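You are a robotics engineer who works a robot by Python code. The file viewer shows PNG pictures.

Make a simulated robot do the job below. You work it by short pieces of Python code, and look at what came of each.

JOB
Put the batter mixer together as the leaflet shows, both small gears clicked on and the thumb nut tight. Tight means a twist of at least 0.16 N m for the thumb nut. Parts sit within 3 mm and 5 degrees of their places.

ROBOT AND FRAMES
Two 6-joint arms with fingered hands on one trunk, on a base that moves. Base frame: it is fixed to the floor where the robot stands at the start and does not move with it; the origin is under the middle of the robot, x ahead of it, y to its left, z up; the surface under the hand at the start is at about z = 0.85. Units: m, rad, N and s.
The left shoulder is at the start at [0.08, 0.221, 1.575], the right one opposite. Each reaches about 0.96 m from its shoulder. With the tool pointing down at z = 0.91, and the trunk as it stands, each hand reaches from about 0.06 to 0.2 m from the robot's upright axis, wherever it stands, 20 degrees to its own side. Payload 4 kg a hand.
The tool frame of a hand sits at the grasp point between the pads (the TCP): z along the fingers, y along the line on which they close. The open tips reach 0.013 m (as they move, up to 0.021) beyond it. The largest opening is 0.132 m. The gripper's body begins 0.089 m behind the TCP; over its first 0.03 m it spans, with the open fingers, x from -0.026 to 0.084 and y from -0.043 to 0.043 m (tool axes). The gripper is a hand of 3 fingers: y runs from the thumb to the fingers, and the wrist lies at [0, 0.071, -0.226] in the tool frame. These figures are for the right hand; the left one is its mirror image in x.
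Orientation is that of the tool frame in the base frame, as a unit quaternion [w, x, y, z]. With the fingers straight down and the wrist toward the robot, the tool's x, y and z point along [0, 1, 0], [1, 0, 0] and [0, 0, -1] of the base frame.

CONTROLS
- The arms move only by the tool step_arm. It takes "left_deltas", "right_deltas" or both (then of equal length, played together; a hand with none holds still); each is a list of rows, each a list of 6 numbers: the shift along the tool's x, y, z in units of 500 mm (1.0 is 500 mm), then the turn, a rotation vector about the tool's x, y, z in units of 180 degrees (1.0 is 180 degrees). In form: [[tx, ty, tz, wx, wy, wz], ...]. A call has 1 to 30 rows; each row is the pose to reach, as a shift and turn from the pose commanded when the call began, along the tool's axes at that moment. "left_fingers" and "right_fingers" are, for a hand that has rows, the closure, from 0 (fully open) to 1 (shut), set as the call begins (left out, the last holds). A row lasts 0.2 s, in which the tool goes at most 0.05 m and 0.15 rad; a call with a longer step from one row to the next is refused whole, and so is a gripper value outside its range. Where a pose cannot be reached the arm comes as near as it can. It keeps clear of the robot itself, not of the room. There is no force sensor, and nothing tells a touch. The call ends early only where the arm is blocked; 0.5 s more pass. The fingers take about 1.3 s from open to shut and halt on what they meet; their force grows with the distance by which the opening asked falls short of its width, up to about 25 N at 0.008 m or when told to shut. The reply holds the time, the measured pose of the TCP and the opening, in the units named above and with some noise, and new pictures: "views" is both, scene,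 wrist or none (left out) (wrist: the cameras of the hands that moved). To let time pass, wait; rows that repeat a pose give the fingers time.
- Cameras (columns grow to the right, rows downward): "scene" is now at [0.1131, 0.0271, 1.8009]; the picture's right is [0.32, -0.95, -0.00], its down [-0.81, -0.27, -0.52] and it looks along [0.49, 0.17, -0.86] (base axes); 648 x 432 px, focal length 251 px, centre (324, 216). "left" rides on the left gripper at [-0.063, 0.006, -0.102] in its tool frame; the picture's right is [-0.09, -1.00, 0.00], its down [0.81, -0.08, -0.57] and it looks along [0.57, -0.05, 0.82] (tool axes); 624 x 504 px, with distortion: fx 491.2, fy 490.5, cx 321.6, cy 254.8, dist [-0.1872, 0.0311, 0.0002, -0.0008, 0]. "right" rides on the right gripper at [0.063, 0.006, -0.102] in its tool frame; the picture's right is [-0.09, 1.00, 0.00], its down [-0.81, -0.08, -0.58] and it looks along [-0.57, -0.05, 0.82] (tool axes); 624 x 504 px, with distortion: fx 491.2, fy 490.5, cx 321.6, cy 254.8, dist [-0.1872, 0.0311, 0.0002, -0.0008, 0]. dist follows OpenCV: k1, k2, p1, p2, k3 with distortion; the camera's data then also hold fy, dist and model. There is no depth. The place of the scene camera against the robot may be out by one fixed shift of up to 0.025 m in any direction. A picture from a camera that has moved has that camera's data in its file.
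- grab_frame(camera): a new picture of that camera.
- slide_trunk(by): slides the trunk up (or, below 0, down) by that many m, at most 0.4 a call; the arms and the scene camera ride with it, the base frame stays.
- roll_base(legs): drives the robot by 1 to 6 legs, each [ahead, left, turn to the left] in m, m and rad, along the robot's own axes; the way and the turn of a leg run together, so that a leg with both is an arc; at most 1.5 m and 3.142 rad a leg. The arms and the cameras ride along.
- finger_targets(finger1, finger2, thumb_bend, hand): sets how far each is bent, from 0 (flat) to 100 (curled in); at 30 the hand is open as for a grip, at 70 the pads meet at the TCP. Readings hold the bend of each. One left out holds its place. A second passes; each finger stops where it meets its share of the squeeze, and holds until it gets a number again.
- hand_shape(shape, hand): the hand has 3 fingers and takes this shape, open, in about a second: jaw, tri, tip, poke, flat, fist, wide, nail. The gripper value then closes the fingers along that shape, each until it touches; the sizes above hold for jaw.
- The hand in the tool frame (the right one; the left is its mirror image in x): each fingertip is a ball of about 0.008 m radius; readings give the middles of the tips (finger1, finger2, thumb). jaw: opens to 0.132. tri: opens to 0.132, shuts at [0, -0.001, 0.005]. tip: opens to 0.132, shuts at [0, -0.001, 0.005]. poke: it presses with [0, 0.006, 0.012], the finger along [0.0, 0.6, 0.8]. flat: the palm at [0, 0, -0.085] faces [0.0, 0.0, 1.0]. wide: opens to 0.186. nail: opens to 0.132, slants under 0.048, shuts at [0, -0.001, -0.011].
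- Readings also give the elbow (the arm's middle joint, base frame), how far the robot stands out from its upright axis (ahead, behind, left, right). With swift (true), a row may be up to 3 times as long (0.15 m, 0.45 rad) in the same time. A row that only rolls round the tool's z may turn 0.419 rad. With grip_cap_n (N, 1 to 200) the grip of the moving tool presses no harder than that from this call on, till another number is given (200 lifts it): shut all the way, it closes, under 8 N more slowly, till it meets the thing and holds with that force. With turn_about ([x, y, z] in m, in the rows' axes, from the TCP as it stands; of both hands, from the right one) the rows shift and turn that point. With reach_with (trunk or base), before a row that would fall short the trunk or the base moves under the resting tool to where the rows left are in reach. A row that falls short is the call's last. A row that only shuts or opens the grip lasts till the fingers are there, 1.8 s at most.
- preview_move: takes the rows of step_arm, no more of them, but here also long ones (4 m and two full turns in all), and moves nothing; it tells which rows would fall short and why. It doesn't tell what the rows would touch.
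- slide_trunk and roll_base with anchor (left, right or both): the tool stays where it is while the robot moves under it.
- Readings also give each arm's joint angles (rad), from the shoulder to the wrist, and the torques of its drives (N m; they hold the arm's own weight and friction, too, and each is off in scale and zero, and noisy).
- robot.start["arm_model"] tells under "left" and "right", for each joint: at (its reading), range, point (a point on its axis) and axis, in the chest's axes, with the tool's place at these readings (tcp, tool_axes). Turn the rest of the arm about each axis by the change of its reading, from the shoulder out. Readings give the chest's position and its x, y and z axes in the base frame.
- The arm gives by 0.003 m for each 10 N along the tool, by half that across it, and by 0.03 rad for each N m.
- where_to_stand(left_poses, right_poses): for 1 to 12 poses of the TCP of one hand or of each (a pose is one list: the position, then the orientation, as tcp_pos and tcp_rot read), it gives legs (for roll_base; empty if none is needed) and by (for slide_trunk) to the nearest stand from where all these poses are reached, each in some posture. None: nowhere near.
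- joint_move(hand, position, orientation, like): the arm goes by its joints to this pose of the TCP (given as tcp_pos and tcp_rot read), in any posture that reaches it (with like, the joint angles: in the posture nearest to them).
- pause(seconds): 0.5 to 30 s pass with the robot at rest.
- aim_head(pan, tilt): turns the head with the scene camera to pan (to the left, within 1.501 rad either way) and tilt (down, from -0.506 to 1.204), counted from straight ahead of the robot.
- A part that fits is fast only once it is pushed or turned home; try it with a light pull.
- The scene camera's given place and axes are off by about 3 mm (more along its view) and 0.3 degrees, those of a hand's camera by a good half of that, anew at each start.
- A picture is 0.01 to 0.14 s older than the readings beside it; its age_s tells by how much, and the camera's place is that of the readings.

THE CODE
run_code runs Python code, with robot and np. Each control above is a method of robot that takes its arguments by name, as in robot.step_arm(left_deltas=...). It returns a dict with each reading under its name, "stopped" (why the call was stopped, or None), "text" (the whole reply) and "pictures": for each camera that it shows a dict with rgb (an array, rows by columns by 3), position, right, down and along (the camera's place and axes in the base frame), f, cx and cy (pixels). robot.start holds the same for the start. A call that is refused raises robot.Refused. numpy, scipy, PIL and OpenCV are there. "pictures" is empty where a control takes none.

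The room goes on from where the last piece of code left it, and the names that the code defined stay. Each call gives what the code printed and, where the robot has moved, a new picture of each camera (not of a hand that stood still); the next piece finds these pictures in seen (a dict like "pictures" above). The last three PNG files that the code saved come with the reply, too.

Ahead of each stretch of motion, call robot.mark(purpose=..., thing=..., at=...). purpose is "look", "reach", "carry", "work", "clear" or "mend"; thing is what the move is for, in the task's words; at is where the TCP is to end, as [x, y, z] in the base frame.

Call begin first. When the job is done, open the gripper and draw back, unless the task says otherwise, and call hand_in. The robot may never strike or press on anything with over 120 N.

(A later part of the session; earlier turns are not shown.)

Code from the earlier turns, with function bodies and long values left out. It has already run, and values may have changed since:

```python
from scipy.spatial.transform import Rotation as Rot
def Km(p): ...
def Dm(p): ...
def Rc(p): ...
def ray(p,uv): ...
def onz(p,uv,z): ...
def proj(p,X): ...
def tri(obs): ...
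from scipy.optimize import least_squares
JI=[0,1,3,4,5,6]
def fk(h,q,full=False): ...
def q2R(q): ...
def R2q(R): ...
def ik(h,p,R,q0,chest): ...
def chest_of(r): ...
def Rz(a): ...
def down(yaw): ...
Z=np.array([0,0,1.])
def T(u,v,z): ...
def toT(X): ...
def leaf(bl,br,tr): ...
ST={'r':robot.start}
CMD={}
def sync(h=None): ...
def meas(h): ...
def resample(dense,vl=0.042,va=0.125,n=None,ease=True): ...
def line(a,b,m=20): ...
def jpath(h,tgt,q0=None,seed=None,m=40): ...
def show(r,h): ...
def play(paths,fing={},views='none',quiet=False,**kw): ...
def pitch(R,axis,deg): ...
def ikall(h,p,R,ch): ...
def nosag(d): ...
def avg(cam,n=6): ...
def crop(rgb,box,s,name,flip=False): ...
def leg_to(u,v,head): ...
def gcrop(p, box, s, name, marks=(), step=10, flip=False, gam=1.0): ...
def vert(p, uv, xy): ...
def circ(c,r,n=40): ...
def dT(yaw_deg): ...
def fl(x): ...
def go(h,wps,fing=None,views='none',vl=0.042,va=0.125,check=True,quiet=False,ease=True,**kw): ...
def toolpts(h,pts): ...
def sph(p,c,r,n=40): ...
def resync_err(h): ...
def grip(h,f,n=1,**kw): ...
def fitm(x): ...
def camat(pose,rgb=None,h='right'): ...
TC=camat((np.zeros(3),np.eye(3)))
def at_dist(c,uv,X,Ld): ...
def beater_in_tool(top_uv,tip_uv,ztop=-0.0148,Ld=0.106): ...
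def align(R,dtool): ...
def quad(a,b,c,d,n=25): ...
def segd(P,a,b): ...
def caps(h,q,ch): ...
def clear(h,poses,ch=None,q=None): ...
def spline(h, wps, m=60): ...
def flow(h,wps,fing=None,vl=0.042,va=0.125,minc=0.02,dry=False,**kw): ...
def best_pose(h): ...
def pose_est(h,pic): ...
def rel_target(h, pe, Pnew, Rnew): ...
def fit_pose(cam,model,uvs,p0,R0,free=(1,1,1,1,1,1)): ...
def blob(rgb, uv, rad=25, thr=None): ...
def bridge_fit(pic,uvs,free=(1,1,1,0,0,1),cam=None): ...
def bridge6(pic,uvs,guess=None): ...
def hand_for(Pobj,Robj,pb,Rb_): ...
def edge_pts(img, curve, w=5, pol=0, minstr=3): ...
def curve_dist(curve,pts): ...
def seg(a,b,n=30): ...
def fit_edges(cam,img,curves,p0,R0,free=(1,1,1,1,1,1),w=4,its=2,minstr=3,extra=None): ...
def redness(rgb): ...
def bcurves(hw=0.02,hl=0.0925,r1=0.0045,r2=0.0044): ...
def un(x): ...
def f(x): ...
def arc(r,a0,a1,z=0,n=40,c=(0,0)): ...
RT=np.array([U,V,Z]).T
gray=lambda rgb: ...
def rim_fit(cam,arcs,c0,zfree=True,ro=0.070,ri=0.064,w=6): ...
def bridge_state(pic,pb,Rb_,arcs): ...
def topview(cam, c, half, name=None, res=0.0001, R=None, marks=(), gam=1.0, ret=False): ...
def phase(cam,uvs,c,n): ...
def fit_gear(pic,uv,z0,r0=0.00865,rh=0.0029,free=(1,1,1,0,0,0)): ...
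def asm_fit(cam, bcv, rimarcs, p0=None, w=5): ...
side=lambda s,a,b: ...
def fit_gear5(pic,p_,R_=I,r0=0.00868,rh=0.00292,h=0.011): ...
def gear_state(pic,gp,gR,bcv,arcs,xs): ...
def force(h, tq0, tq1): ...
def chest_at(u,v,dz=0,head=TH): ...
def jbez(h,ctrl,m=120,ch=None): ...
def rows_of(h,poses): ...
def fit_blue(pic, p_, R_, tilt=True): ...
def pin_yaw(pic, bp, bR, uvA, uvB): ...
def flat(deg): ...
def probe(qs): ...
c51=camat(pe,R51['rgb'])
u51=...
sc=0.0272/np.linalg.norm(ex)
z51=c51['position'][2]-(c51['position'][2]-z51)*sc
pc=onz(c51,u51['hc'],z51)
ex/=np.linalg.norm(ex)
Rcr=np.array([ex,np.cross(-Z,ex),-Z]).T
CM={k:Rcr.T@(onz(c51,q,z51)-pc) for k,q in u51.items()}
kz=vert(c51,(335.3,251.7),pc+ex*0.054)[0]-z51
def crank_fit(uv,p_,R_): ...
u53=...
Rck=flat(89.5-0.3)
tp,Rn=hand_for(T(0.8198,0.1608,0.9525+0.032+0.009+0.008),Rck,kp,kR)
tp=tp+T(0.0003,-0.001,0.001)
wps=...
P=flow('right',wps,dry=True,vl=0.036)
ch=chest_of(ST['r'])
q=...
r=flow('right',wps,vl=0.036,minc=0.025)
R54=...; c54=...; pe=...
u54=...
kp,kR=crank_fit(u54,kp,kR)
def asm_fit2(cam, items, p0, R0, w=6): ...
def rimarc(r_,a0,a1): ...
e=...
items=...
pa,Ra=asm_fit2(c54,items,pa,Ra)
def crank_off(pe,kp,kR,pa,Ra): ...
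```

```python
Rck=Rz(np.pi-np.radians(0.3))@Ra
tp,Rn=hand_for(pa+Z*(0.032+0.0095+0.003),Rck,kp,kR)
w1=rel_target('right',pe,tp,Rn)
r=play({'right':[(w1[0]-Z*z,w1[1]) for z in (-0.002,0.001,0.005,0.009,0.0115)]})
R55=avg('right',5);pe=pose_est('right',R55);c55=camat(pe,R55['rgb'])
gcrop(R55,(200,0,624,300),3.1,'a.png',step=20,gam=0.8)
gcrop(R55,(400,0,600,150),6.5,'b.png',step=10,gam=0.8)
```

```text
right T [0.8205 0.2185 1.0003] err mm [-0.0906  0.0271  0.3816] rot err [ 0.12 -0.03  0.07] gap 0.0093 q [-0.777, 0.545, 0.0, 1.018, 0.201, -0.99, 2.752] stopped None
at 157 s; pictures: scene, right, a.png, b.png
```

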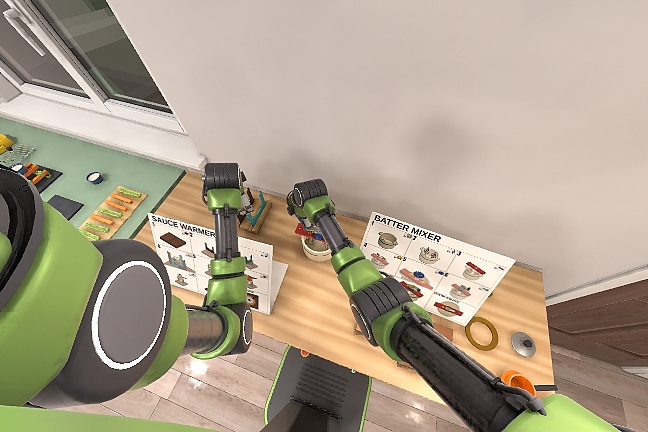

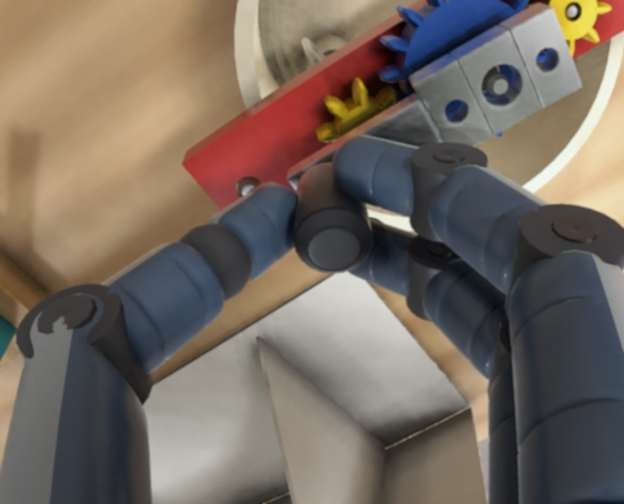

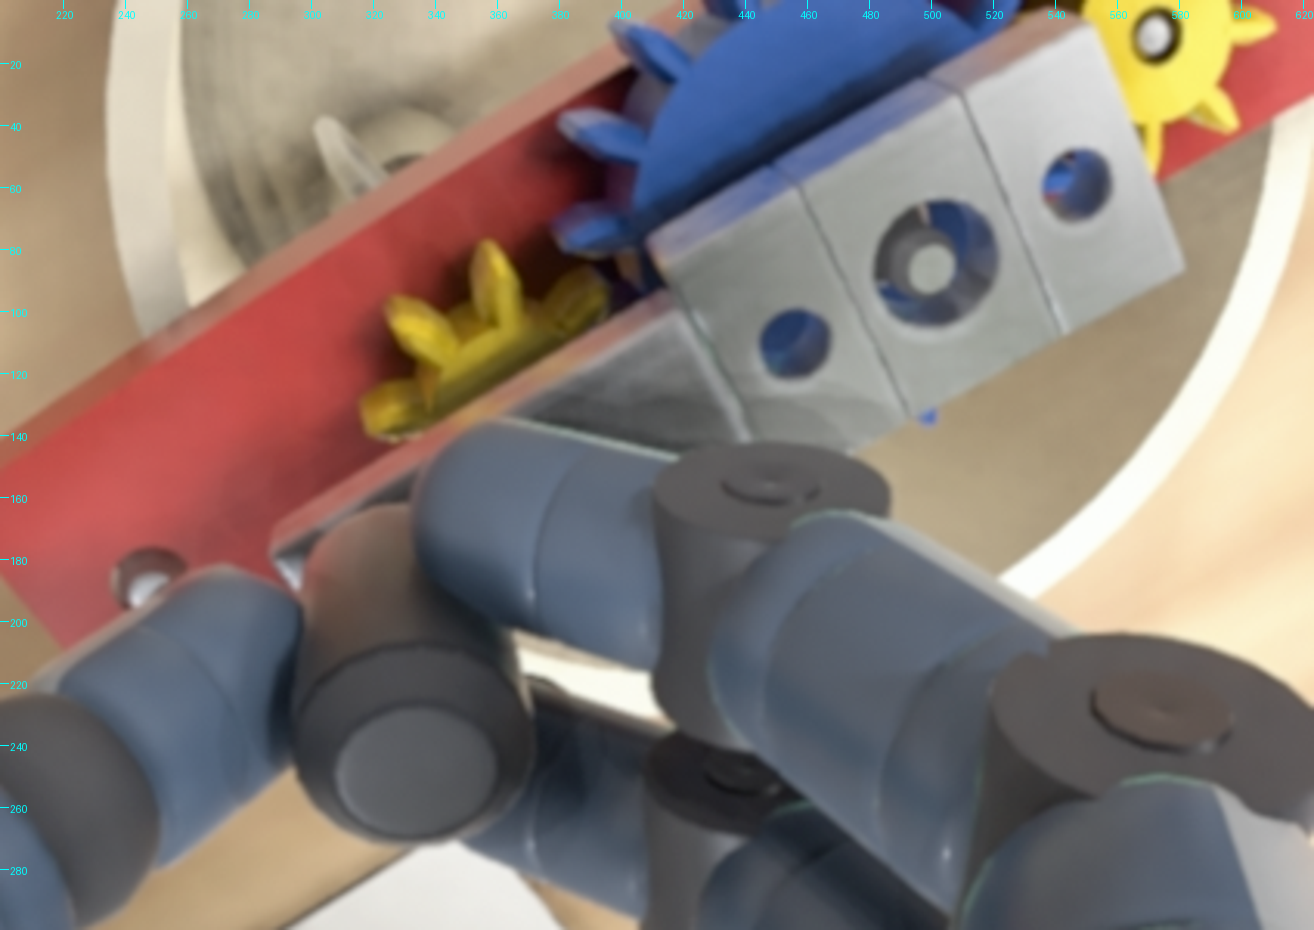

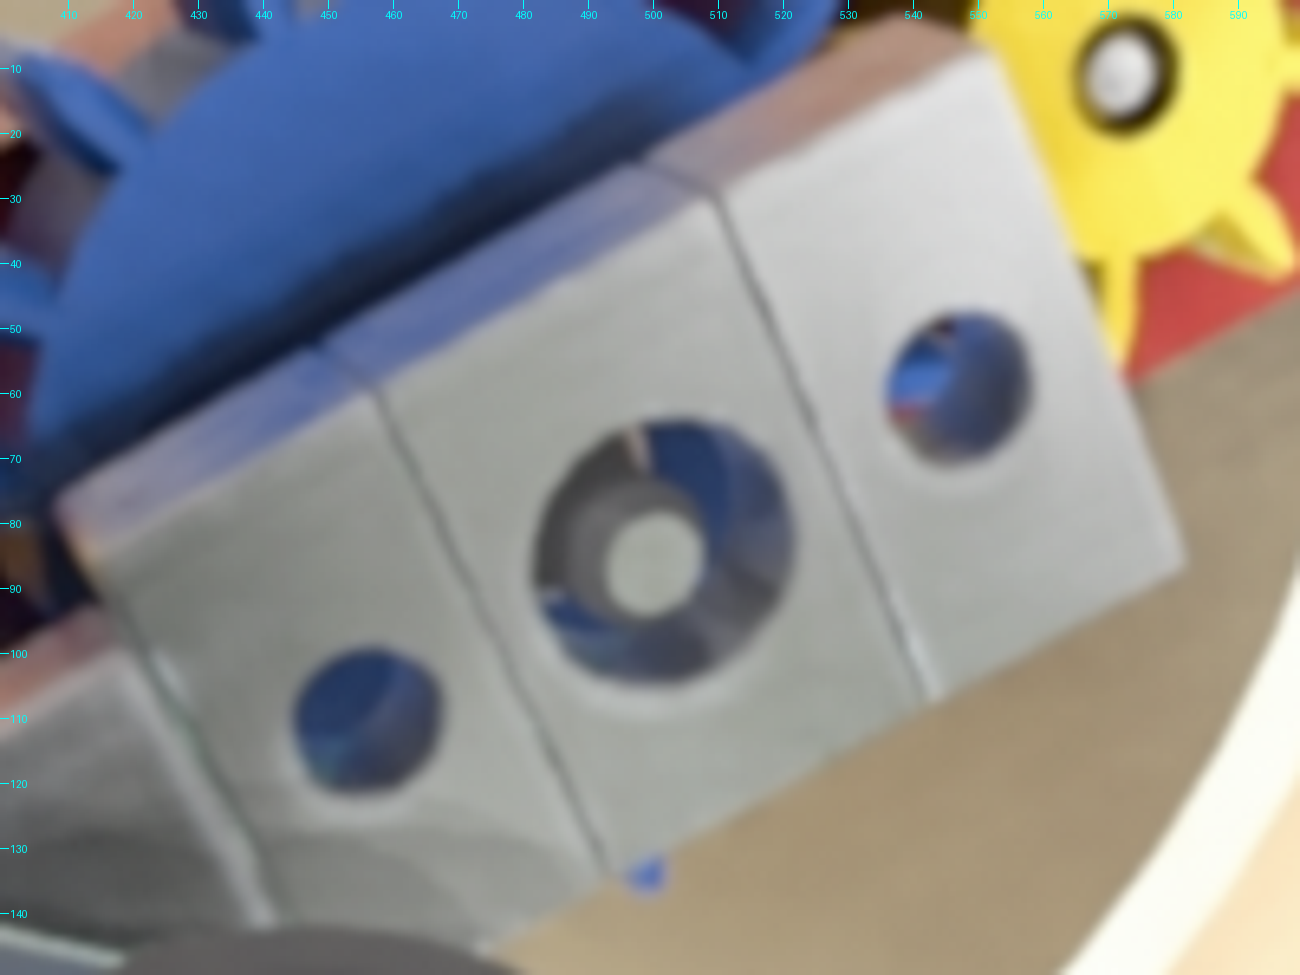

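```python
u55=dict(hi=(456,110.4),hc=(501.7,84.2),ho=(547,59.2),A=(415.5,86.5),C=(582,86),K=(333.5,248.3),E=(287,177.5),s1=(457.3,59.3),s2=(493.5,134),s3=(510,29.7),s4=(543.7,107))
kp,kR=crank_fit(u55,kp,kR)
print({k:(proj(TC,kp+kR@CM[k])[0]-u55[k]).round(1).tolist() for k in u55})
pa,Ra,e=fit_pose(c55,[(0.036,0,-0.0112),(-0.080,0,0),(0,0,-0.032)],[(572.5,11.2),(247.5,187.5),(500,86.2)],pa,Ra,(1,1,1,0,0,1));print(toT(pa),e)
items=[(seg((-0.025,-0.02,0.012),(-0.088,-0.02,0.012)),'r'),(seg((-0.0927,-0.017,0),(-0.0927,-0.002,0),15),'r'),(arc(0.0043,-150,60,c=(-0.08,0)),'r'),(circ((0.036,0,-0.0112),0.0029),'y'),
       (seg((0.032,0.02,0),(0.05,0.02,0),15),'r'),(rimarc(0.070,35,65),'g'),(rimarc(0.070,185,235),'g'),(rimarc(0.064,185,235),'g'),(circ((0,0,-0.032),0.002),'g')]
pa,Ra=asm_fit2(c55,items,pa,Ra,w=4)
crank_off(pe,kp,kR,pa,Ra)
print('post tip seen',toT(onz(c55,(500,86.2),pa[2]+0.032)-pa)*1000)
```

```text
hub in tool [0.0264 0.049  0.0203] axis tilt [-1.34 -3.77] dir -116.38 res 2.8
{'hi': [0.0, -0.3], 'hc': [0.3, -0.2], 'ho': [0.5, -0.0], 'A': [-1.6, -2.8], 'C': [-0.1, 0.4], 'K': [-0.1, -0.0], 'E': [0.9, 1.3], 's1': [-0.3, 1.0], 's2': [0.2, -0.6], 's3': [0.9, 1.0], 's4': [-0.8, 0.4]}
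[0.8205 0.1617 0.9531] [ 0.5 -0.2  0.2 -0.1 -0.5  0.2]
asm [0.8206 0.1617 0.9529] yaw -0.67 n [30, 15, 36, 31, 12, 27, 39, 40, 40] res [-0.35, 0.53, -0.28, 0.53, -0.39, 0.06, -0.04, -0.61, -0.16]
hub top - bridge top [ 0.5765 -0.5816 33.1393] hub bottom [ 0.38   -0.8181 23.6443] rot [-1.4289  1.1833 -0.1678]
post tip seen [-0.2149 -0.1728 32.    ]
at 157 s; pictures: none, as the robot has not moved
```

```python
Rck=Rz(np.pi-np.radians(0.2))@Ra
Rcur=pe[1]@kR
Rhalf=Rot.from_rotvec(0.6*Rot.from_matrix(Rck@Rcur.T).as_rotvec()).as_matrix()@Rcur
tp,Rn=hand_for(pa+T(-0.0001,-0.0001,0.0325),Rhalf,kp,kR)
w1=rel_target('right',pe,tp,Rn)
tq0=r['right_joint torques']
r=play({'right':[(w1[0]-Z*z,w1[1]) for z in (0,0.001,0.003,0.005,0.007,0.0095,0.012)]});print(tq0,r['right_joint torques'])
R56=avg('right',5);pe=pose_est('right',R56);c56=camat(pe,R56['rgb'])
gcrop(R56,(200,0,624,300),3.1,'a.png',step=20,gam=0.8)
gcrop(R56,(400,0,600,150),6.5,'b.png',step=10,gam=0.8)
```

```text
right T [0.8197 0.2191 0.9893] err mm [-0.0827  0.3526  1.1748] rot err [-0.05 -0.1  -0.12] gap 0.009 q [-0.778, 0.532, 0.0, 1.004, 0.206, -0.946, 2.744] stopped None
[-0.83, 18.66, -1.73, 8.16, 0.13, 0.43, -0.09] [-0.46, 17.31, -1.92, 7.79, 0.06, 0.43, -0.2]
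at 159 s; pictures: scene, right, a.png, b.png
```

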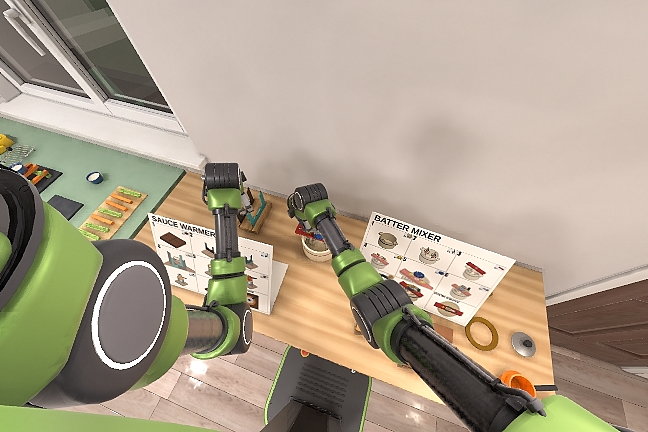

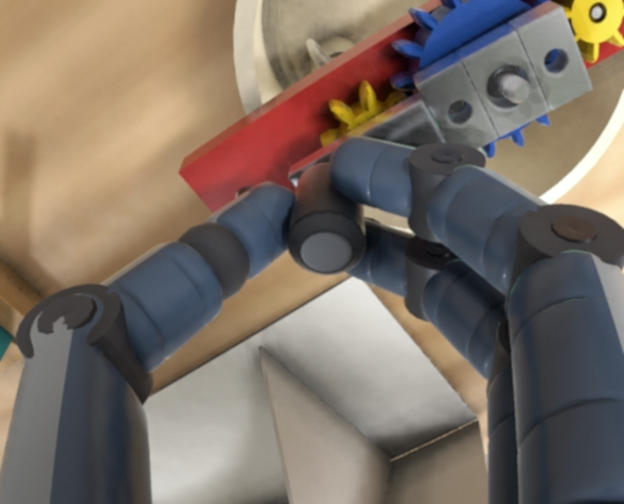

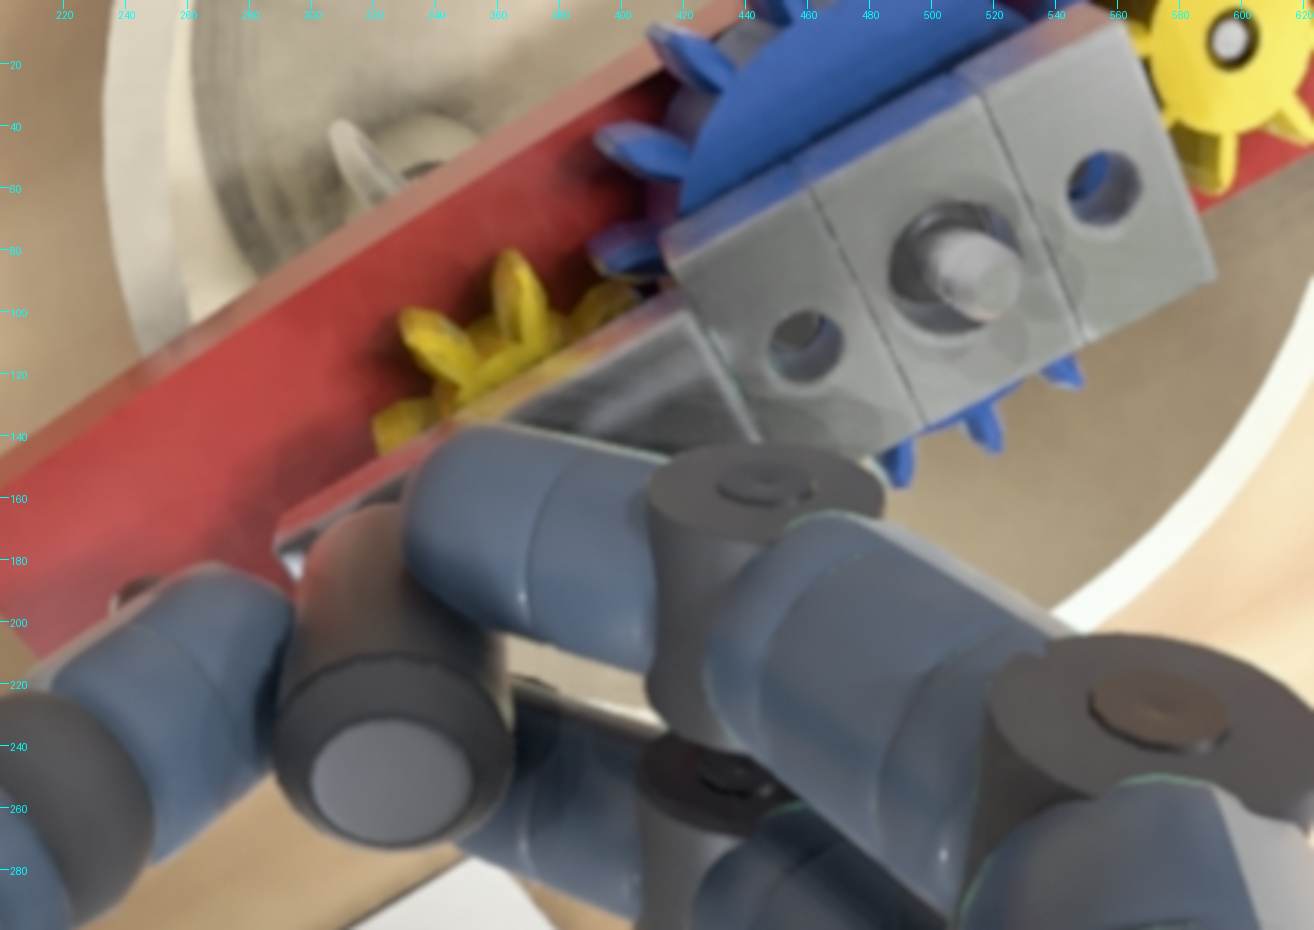

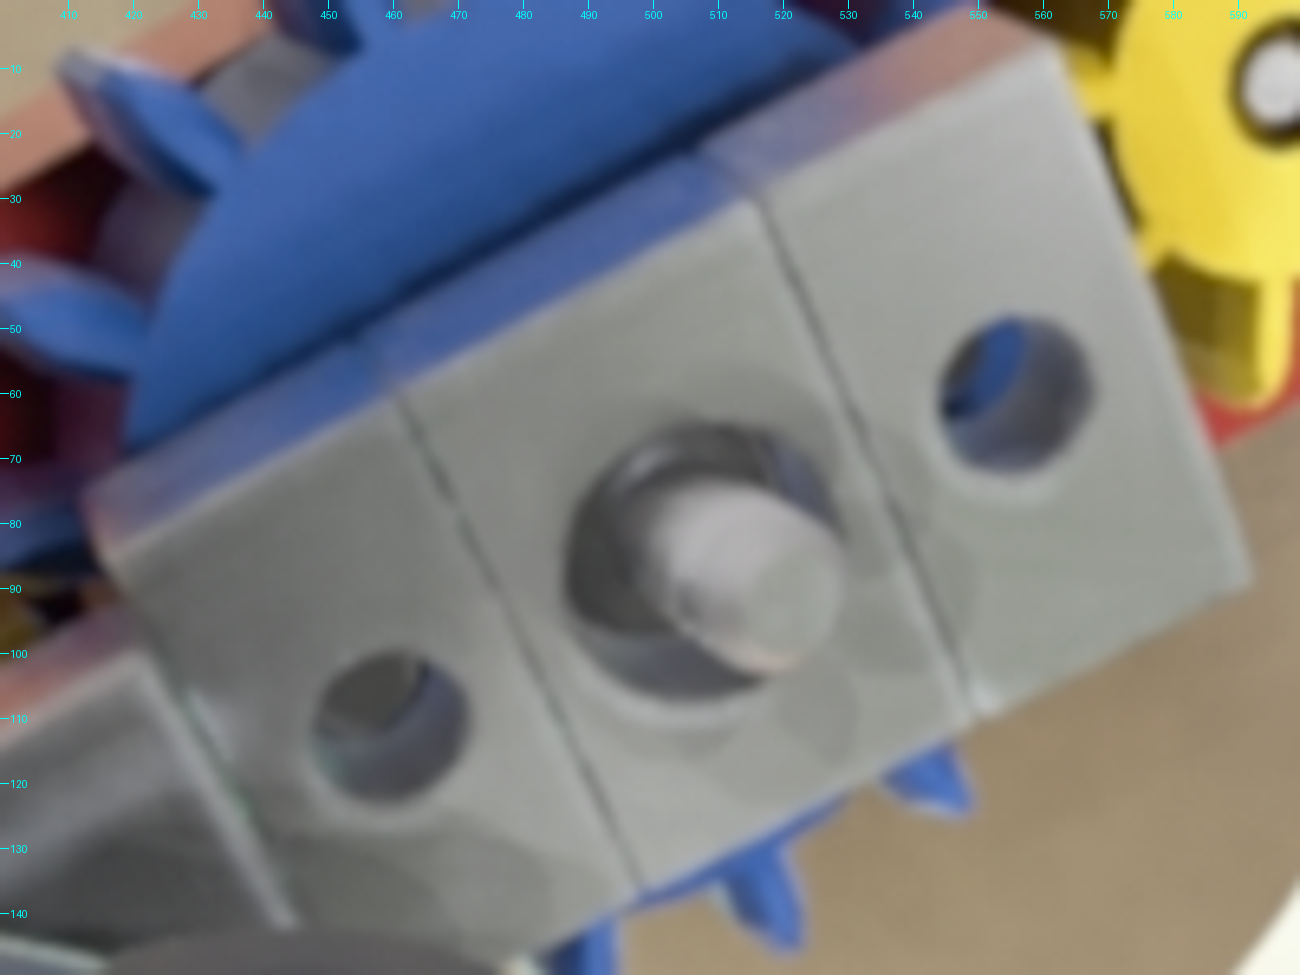

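```python
import inspect
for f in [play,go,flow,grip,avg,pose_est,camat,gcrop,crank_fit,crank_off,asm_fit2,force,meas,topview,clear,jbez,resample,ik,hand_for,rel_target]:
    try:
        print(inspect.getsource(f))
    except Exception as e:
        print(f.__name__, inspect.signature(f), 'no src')
print(CM)
print(items)
print(toT(CMD['right'][0]))
```

```text
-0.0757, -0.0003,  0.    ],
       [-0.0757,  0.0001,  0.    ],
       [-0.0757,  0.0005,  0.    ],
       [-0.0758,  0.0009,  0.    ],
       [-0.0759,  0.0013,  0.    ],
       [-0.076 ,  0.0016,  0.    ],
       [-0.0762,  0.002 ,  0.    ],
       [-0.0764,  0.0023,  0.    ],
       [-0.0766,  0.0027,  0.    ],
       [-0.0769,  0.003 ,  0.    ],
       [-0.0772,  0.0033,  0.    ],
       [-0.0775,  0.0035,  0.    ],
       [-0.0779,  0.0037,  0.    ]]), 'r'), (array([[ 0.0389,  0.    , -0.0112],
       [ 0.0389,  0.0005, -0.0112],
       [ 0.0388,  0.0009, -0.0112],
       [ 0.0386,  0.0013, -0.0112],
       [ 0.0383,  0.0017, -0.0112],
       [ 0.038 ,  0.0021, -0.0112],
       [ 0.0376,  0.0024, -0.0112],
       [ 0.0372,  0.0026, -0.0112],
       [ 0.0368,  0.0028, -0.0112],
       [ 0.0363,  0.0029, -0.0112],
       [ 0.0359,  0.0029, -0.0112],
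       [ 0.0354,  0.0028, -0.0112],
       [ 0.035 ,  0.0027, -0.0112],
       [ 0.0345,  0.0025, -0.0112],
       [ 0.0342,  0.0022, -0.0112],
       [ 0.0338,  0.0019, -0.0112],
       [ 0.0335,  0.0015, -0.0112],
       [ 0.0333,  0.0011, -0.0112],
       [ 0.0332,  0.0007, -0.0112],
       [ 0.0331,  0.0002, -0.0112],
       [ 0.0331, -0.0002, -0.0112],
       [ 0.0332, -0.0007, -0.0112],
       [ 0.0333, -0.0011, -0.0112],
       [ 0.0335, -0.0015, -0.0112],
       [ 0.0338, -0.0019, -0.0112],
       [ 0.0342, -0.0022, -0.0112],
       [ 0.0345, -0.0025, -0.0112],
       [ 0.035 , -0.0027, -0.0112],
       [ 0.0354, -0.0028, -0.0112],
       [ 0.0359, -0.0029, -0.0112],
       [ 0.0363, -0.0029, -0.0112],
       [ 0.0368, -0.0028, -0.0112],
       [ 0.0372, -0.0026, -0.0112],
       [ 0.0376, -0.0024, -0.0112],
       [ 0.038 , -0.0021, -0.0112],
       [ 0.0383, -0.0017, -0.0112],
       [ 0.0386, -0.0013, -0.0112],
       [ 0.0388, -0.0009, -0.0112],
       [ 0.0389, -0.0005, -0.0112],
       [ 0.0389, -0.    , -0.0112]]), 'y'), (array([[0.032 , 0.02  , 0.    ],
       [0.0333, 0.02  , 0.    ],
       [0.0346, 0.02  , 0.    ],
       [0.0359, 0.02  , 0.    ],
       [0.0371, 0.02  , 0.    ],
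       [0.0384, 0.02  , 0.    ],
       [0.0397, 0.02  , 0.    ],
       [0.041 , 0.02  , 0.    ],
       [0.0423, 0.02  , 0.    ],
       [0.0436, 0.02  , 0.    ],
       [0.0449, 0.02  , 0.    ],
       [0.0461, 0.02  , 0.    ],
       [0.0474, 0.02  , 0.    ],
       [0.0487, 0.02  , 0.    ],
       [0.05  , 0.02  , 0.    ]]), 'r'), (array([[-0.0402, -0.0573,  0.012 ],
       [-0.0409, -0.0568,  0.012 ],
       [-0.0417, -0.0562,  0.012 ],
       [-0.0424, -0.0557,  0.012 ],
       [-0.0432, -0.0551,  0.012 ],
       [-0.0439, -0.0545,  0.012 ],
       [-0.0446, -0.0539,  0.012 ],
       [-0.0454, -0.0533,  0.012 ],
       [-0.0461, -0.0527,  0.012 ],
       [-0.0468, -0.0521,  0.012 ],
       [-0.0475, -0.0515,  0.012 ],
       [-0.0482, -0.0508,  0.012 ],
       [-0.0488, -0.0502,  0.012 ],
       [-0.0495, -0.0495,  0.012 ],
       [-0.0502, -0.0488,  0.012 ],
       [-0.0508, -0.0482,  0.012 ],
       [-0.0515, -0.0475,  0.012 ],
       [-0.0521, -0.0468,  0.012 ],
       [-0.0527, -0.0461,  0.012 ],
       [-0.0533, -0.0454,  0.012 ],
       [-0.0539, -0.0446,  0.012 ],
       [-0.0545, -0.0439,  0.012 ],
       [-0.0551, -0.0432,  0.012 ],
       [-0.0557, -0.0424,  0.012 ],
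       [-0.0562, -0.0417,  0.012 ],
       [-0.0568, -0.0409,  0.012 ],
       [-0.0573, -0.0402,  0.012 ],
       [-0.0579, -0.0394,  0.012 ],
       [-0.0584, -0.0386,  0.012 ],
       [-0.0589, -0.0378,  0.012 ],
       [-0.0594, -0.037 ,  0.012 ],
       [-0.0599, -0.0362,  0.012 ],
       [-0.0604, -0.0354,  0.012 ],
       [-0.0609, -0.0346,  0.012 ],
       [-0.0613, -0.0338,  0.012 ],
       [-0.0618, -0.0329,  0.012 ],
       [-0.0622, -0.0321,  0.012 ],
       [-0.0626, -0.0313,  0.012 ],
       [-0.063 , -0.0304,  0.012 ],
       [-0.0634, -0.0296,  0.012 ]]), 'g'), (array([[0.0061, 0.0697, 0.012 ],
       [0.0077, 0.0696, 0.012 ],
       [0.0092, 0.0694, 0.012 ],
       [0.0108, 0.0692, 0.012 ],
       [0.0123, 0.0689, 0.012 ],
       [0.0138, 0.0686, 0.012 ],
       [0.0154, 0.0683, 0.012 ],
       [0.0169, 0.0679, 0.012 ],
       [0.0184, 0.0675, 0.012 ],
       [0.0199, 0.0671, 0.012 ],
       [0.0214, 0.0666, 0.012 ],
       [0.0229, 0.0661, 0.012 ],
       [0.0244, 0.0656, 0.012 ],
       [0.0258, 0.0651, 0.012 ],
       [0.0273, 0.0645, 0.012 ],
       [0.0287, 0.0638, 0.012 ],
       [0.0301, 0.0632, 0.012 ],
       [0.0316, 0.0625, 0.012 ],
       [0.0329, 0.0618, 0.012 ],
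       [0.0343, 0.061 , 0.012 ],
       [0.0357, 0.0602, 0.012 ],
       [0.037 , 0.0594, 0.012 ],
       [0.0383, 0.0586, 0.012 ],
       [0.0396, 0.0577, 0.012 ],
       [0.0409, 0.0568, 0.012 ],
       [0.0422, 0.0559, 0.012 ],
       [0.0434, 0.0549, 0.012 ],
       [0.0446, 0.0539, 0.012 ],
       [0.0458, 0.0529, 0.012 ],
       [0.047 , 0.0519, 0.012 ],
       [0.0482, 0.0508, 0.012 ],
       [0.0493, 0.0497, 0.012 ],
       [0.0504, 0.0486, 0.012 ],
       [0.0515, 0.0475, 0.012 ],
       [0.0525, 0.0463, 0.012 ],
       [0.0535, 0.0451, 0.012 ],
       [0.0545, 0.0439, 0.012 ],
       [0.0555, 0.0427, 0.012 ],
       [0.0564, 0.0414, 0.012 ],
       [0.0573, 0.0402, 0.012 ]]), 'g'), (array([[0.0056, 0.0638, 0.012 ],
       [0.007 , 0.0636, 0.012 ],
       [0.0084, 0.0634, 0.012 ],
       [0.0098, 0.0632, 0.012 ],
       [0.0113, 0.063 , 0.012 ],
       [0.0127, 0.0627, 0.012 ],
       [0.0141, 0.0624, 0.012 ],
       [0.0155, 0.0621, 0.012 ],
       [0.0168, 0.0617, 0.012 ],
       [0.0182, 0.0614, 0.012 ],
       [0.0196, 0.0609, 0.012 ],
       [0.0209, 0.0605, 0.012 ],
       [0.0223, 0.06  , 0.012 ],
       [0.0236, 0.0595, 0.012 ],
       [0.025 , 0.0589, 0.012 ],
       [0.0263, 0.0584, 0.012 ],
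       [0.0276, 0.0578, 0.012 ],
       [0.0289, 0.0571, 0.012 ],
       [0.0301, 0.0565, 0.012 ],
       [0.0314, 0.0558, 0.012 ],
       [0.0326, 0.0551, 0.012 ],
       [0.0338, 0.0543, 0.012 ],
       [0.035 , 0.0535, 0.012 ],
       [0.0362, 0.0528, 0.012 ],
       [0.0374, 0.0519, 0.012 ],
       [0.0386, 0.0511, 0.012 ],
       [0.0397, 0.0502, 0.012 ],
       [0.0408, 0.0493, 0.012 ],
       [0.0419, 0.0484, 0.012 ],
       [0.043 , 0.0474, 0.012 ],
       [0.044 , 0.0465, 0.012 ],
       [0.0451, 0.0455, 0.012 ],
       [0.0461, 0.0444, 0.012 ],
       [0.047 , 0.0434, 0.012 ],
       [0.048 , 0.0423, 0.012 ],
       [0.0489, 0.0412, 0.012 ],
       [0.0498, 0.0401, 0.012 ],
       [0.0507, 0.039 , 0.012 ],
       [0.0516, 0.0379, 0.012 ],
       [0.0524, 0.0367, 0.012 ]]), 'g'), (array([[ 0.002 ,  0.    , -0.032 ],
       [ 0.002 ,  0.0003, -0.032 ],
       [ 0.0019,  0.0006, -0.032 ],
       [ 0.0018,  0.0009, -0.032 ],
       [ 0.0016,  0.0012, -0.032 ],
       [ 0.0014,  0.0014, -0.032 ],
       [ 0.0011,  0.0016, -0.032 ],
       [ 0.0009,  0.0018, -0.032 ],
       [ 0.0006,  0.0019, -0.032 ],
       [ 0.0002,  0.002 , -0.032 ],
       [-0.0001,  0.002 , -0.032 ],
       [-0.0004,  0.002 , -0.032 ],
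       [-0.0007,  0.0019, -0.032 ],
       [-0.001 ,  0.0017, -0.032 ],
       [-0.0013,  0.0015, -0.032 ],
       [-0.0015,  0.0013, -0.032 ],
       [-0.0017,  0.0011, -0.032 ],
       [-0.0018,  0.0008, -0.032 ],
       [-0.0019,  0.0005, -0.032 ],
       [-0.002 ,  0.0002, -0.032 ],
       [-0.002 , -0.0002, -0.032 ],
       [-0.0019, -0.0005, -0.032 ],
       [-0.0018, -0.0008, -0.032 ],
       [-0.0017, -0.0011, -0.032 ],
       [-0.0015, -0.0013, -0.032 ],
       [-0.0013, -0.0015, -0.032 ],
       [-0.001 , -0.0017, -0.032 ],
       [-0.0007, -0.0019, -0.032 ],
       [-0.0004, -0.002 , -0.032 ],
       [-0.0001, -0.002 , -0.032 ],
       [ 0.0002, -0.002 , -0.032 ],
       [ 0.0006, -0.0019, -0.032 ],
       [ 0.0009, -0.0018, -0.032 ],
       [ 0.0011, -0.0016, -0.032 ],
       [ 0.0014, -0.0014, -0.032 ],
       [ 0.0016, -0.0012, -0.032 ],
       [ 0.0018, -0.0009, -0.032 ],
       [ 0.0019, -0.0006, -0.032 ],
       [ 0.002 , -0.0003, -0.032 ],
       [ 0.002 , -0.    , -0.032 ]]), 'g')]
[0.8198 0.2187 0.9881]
at 159 s; pictures: none, as the robot has not moved
```

```python
print(CM)
print([ (a.shape,b) for a,b in items])
print(ST['r'].keys())
R57=avg('right',4)
print(R57.keys())
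from PIL import Image
Image.fromarray(np.clip(R57['rgb'],0,255).astype(np.uint8)).resize((1248,1008),Image.LANCZOS).save('r57.png')
```

```text
<lambda> (s, a, b)
{'hi': array([ 0.0136, -0.0001,  0.    ]), 'hc': array([0., 0., 0.]), 'ho': array([-0.0136, -0.0001,  0.    ]), 'A': array([0.0201, 0.0118, 0.    ]), 'C': array([-0.0201, -0.0118,  0.    ]), 'E': array([0.0606, 0.0071, 0.    ]), 's1': array([0.008 , 0.0115, 0.    ]), 's2': array([ 0.0072, -0.0114,  0.    ]), 's3': array([-0.0074,  0.0114,  0.    ]), 's4': array([-0.0079, -0.0117,  0.    ]), 'K': array([ 0.0538, -0.0001, -0.0312])}
[((30, 3), 'r'), ((15, 3), 'r'), ((40, 3), 'r'), ((40, 3), 'y'), ((15, 3), 'r'), ((40, 3), 'g'), ((40, 3), 'g'), ((40, 3), 'g'), ((40, 3), 'g')]
dict_keys(['stopped', 'text', 'time_s', 'left_tcp_pos', 'left_tcp_rot', 'left_finger_gap', 'left_shape', 'left_bend', 'left_fingertips', 'left_joint angles', 'left_joint torques', 'left_elbow', 'right_tcp_pos', 'right_tcp_rot', 'right_finger_gap', 'right_shape', 'right_bend', 'right_fingertips', 'right_joint angles', 'right_joint torques', 'right_elbow', "right joints allow a turn about the tool's z of", 'trunk travel left (down, up)', 'robot x, y, heading', 'stands out', 'chest position', 'chest axes', 'head pan, tilt', 'pictures'])
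dict_keys(['position', 'right', 'down', 'along', 'f', 'cx', 'cy', 'fy', 'dist', 'model', 'age_s', 'rgb', 'sd'])
at 159 s; pictures: r57.png
```

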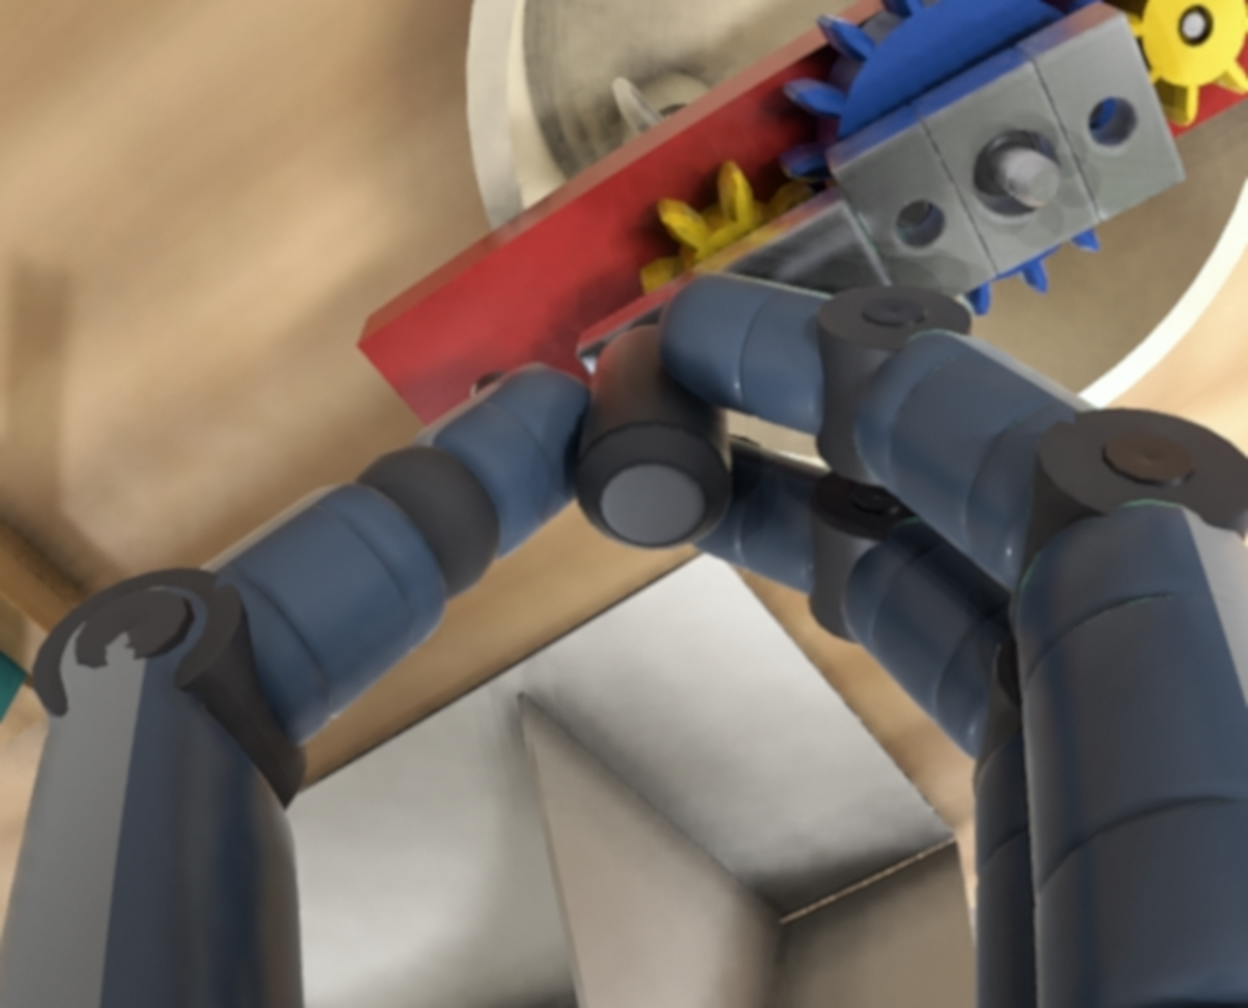

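```python
gcrop(R57,(400,0,624,170),6,'r57c.png')
L57=avg('left',4); S57=avg('scene',6)
Image.fromarray(np.clip(L57['rgb'],0,255).astype(np.uint8)).resize((1248,1008),Image.LANCZOS).save('l57.png')
uv=proj(S57,T(0.82,0.161,0.97)); print(uv)
gcrop(S57,(int(uv[0])-50,int(uv[1])-40,int(uv[0])+50,int(uv[1])+40),10,'s57.png')
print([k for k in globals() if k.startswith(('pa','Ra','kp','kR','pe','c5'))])
```

```text
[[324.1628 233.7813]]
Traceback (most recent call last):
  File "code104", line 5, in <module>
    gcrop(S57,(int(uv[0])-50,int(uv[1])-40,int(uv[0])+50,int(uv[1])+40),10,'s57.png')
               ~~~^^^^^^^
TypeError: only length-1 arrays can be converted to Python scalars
at 159 s; pictures: r57c.png, l57.png
```

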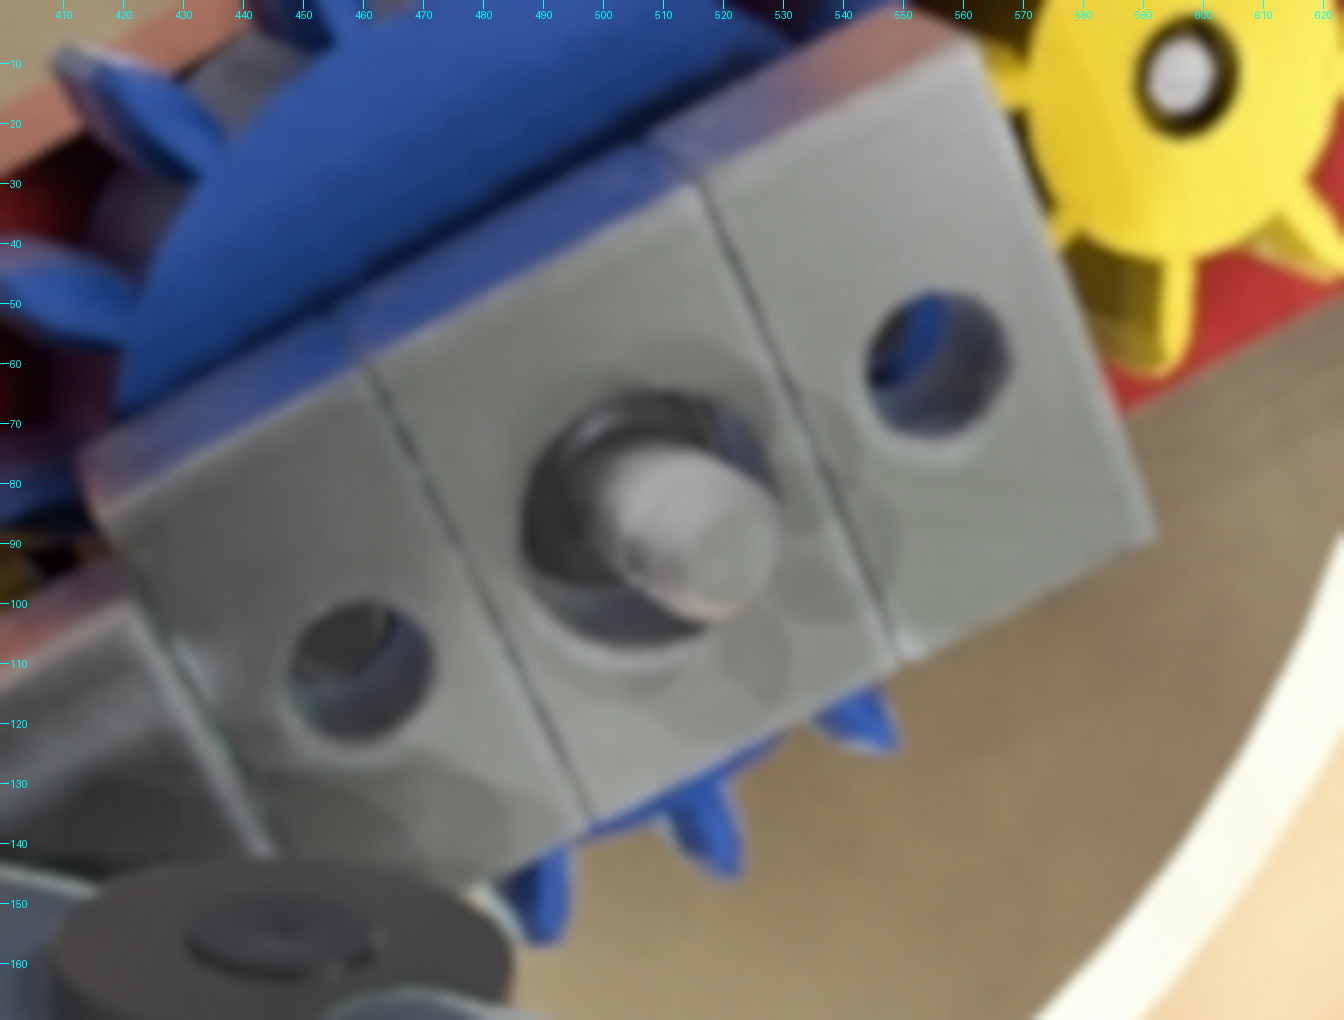

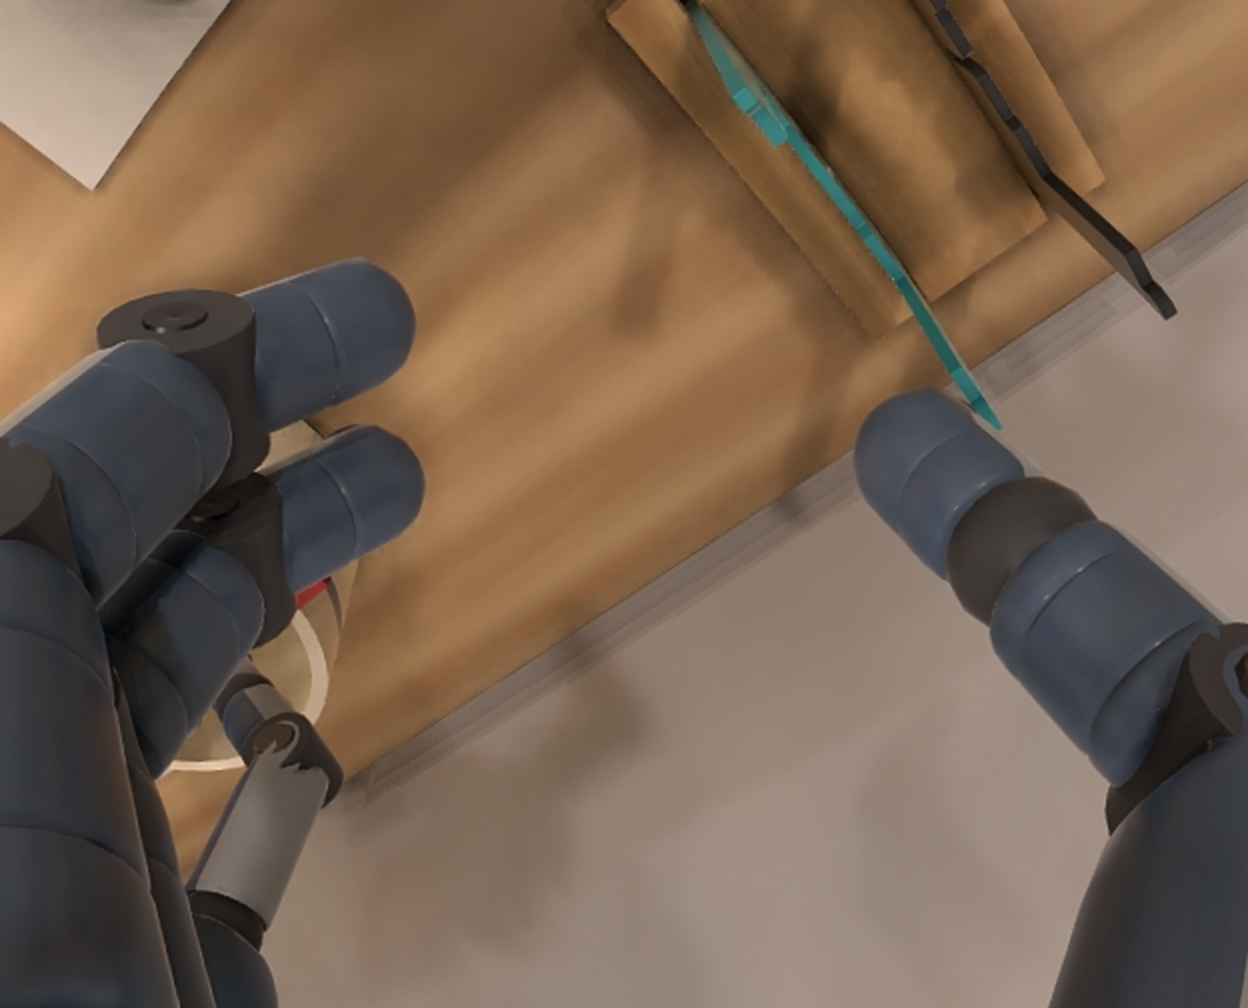

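```python
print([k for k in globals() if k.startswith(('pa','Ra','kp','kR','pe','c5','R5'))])
pe57=pose_est('right',R57); c57=camat(pe57,R57['rgb'],'right')
print(toT(pe57[0]))
print(toT(pa), Ra)
uvk=dict(hi=(459.7,111.3),hc=(507.5,86),ho=(555.7,60),C=(592,88.5),K=(325.3,251.5),E=(288,176))
res=crank_fit(uvk,kp,kR); print(res)
for k in ['R55','R54','R53']:
    if k in globals():
        gcrop(globals()[k],(380,0,624,200),5,k+'.png')
```

```text
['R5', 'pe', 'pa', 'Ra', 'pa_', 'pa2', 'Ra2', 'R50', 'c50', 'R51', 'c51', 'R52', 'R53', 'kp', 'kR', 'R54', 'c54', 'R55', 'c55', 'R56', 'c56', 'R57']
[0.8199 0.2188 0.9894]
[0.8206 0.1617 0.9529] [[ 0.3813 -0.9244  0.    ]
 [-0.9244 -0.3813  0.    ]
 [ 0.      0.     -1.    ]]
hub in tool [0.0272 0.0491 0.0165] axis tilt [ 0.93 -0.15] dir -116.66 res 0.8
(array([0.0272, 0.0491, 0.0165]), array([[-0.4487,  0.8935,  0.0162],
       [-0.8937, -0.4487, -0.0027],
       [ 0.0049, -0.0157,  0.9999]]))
at 159 s; pictures: R55.png, R54.png, R53.png
```

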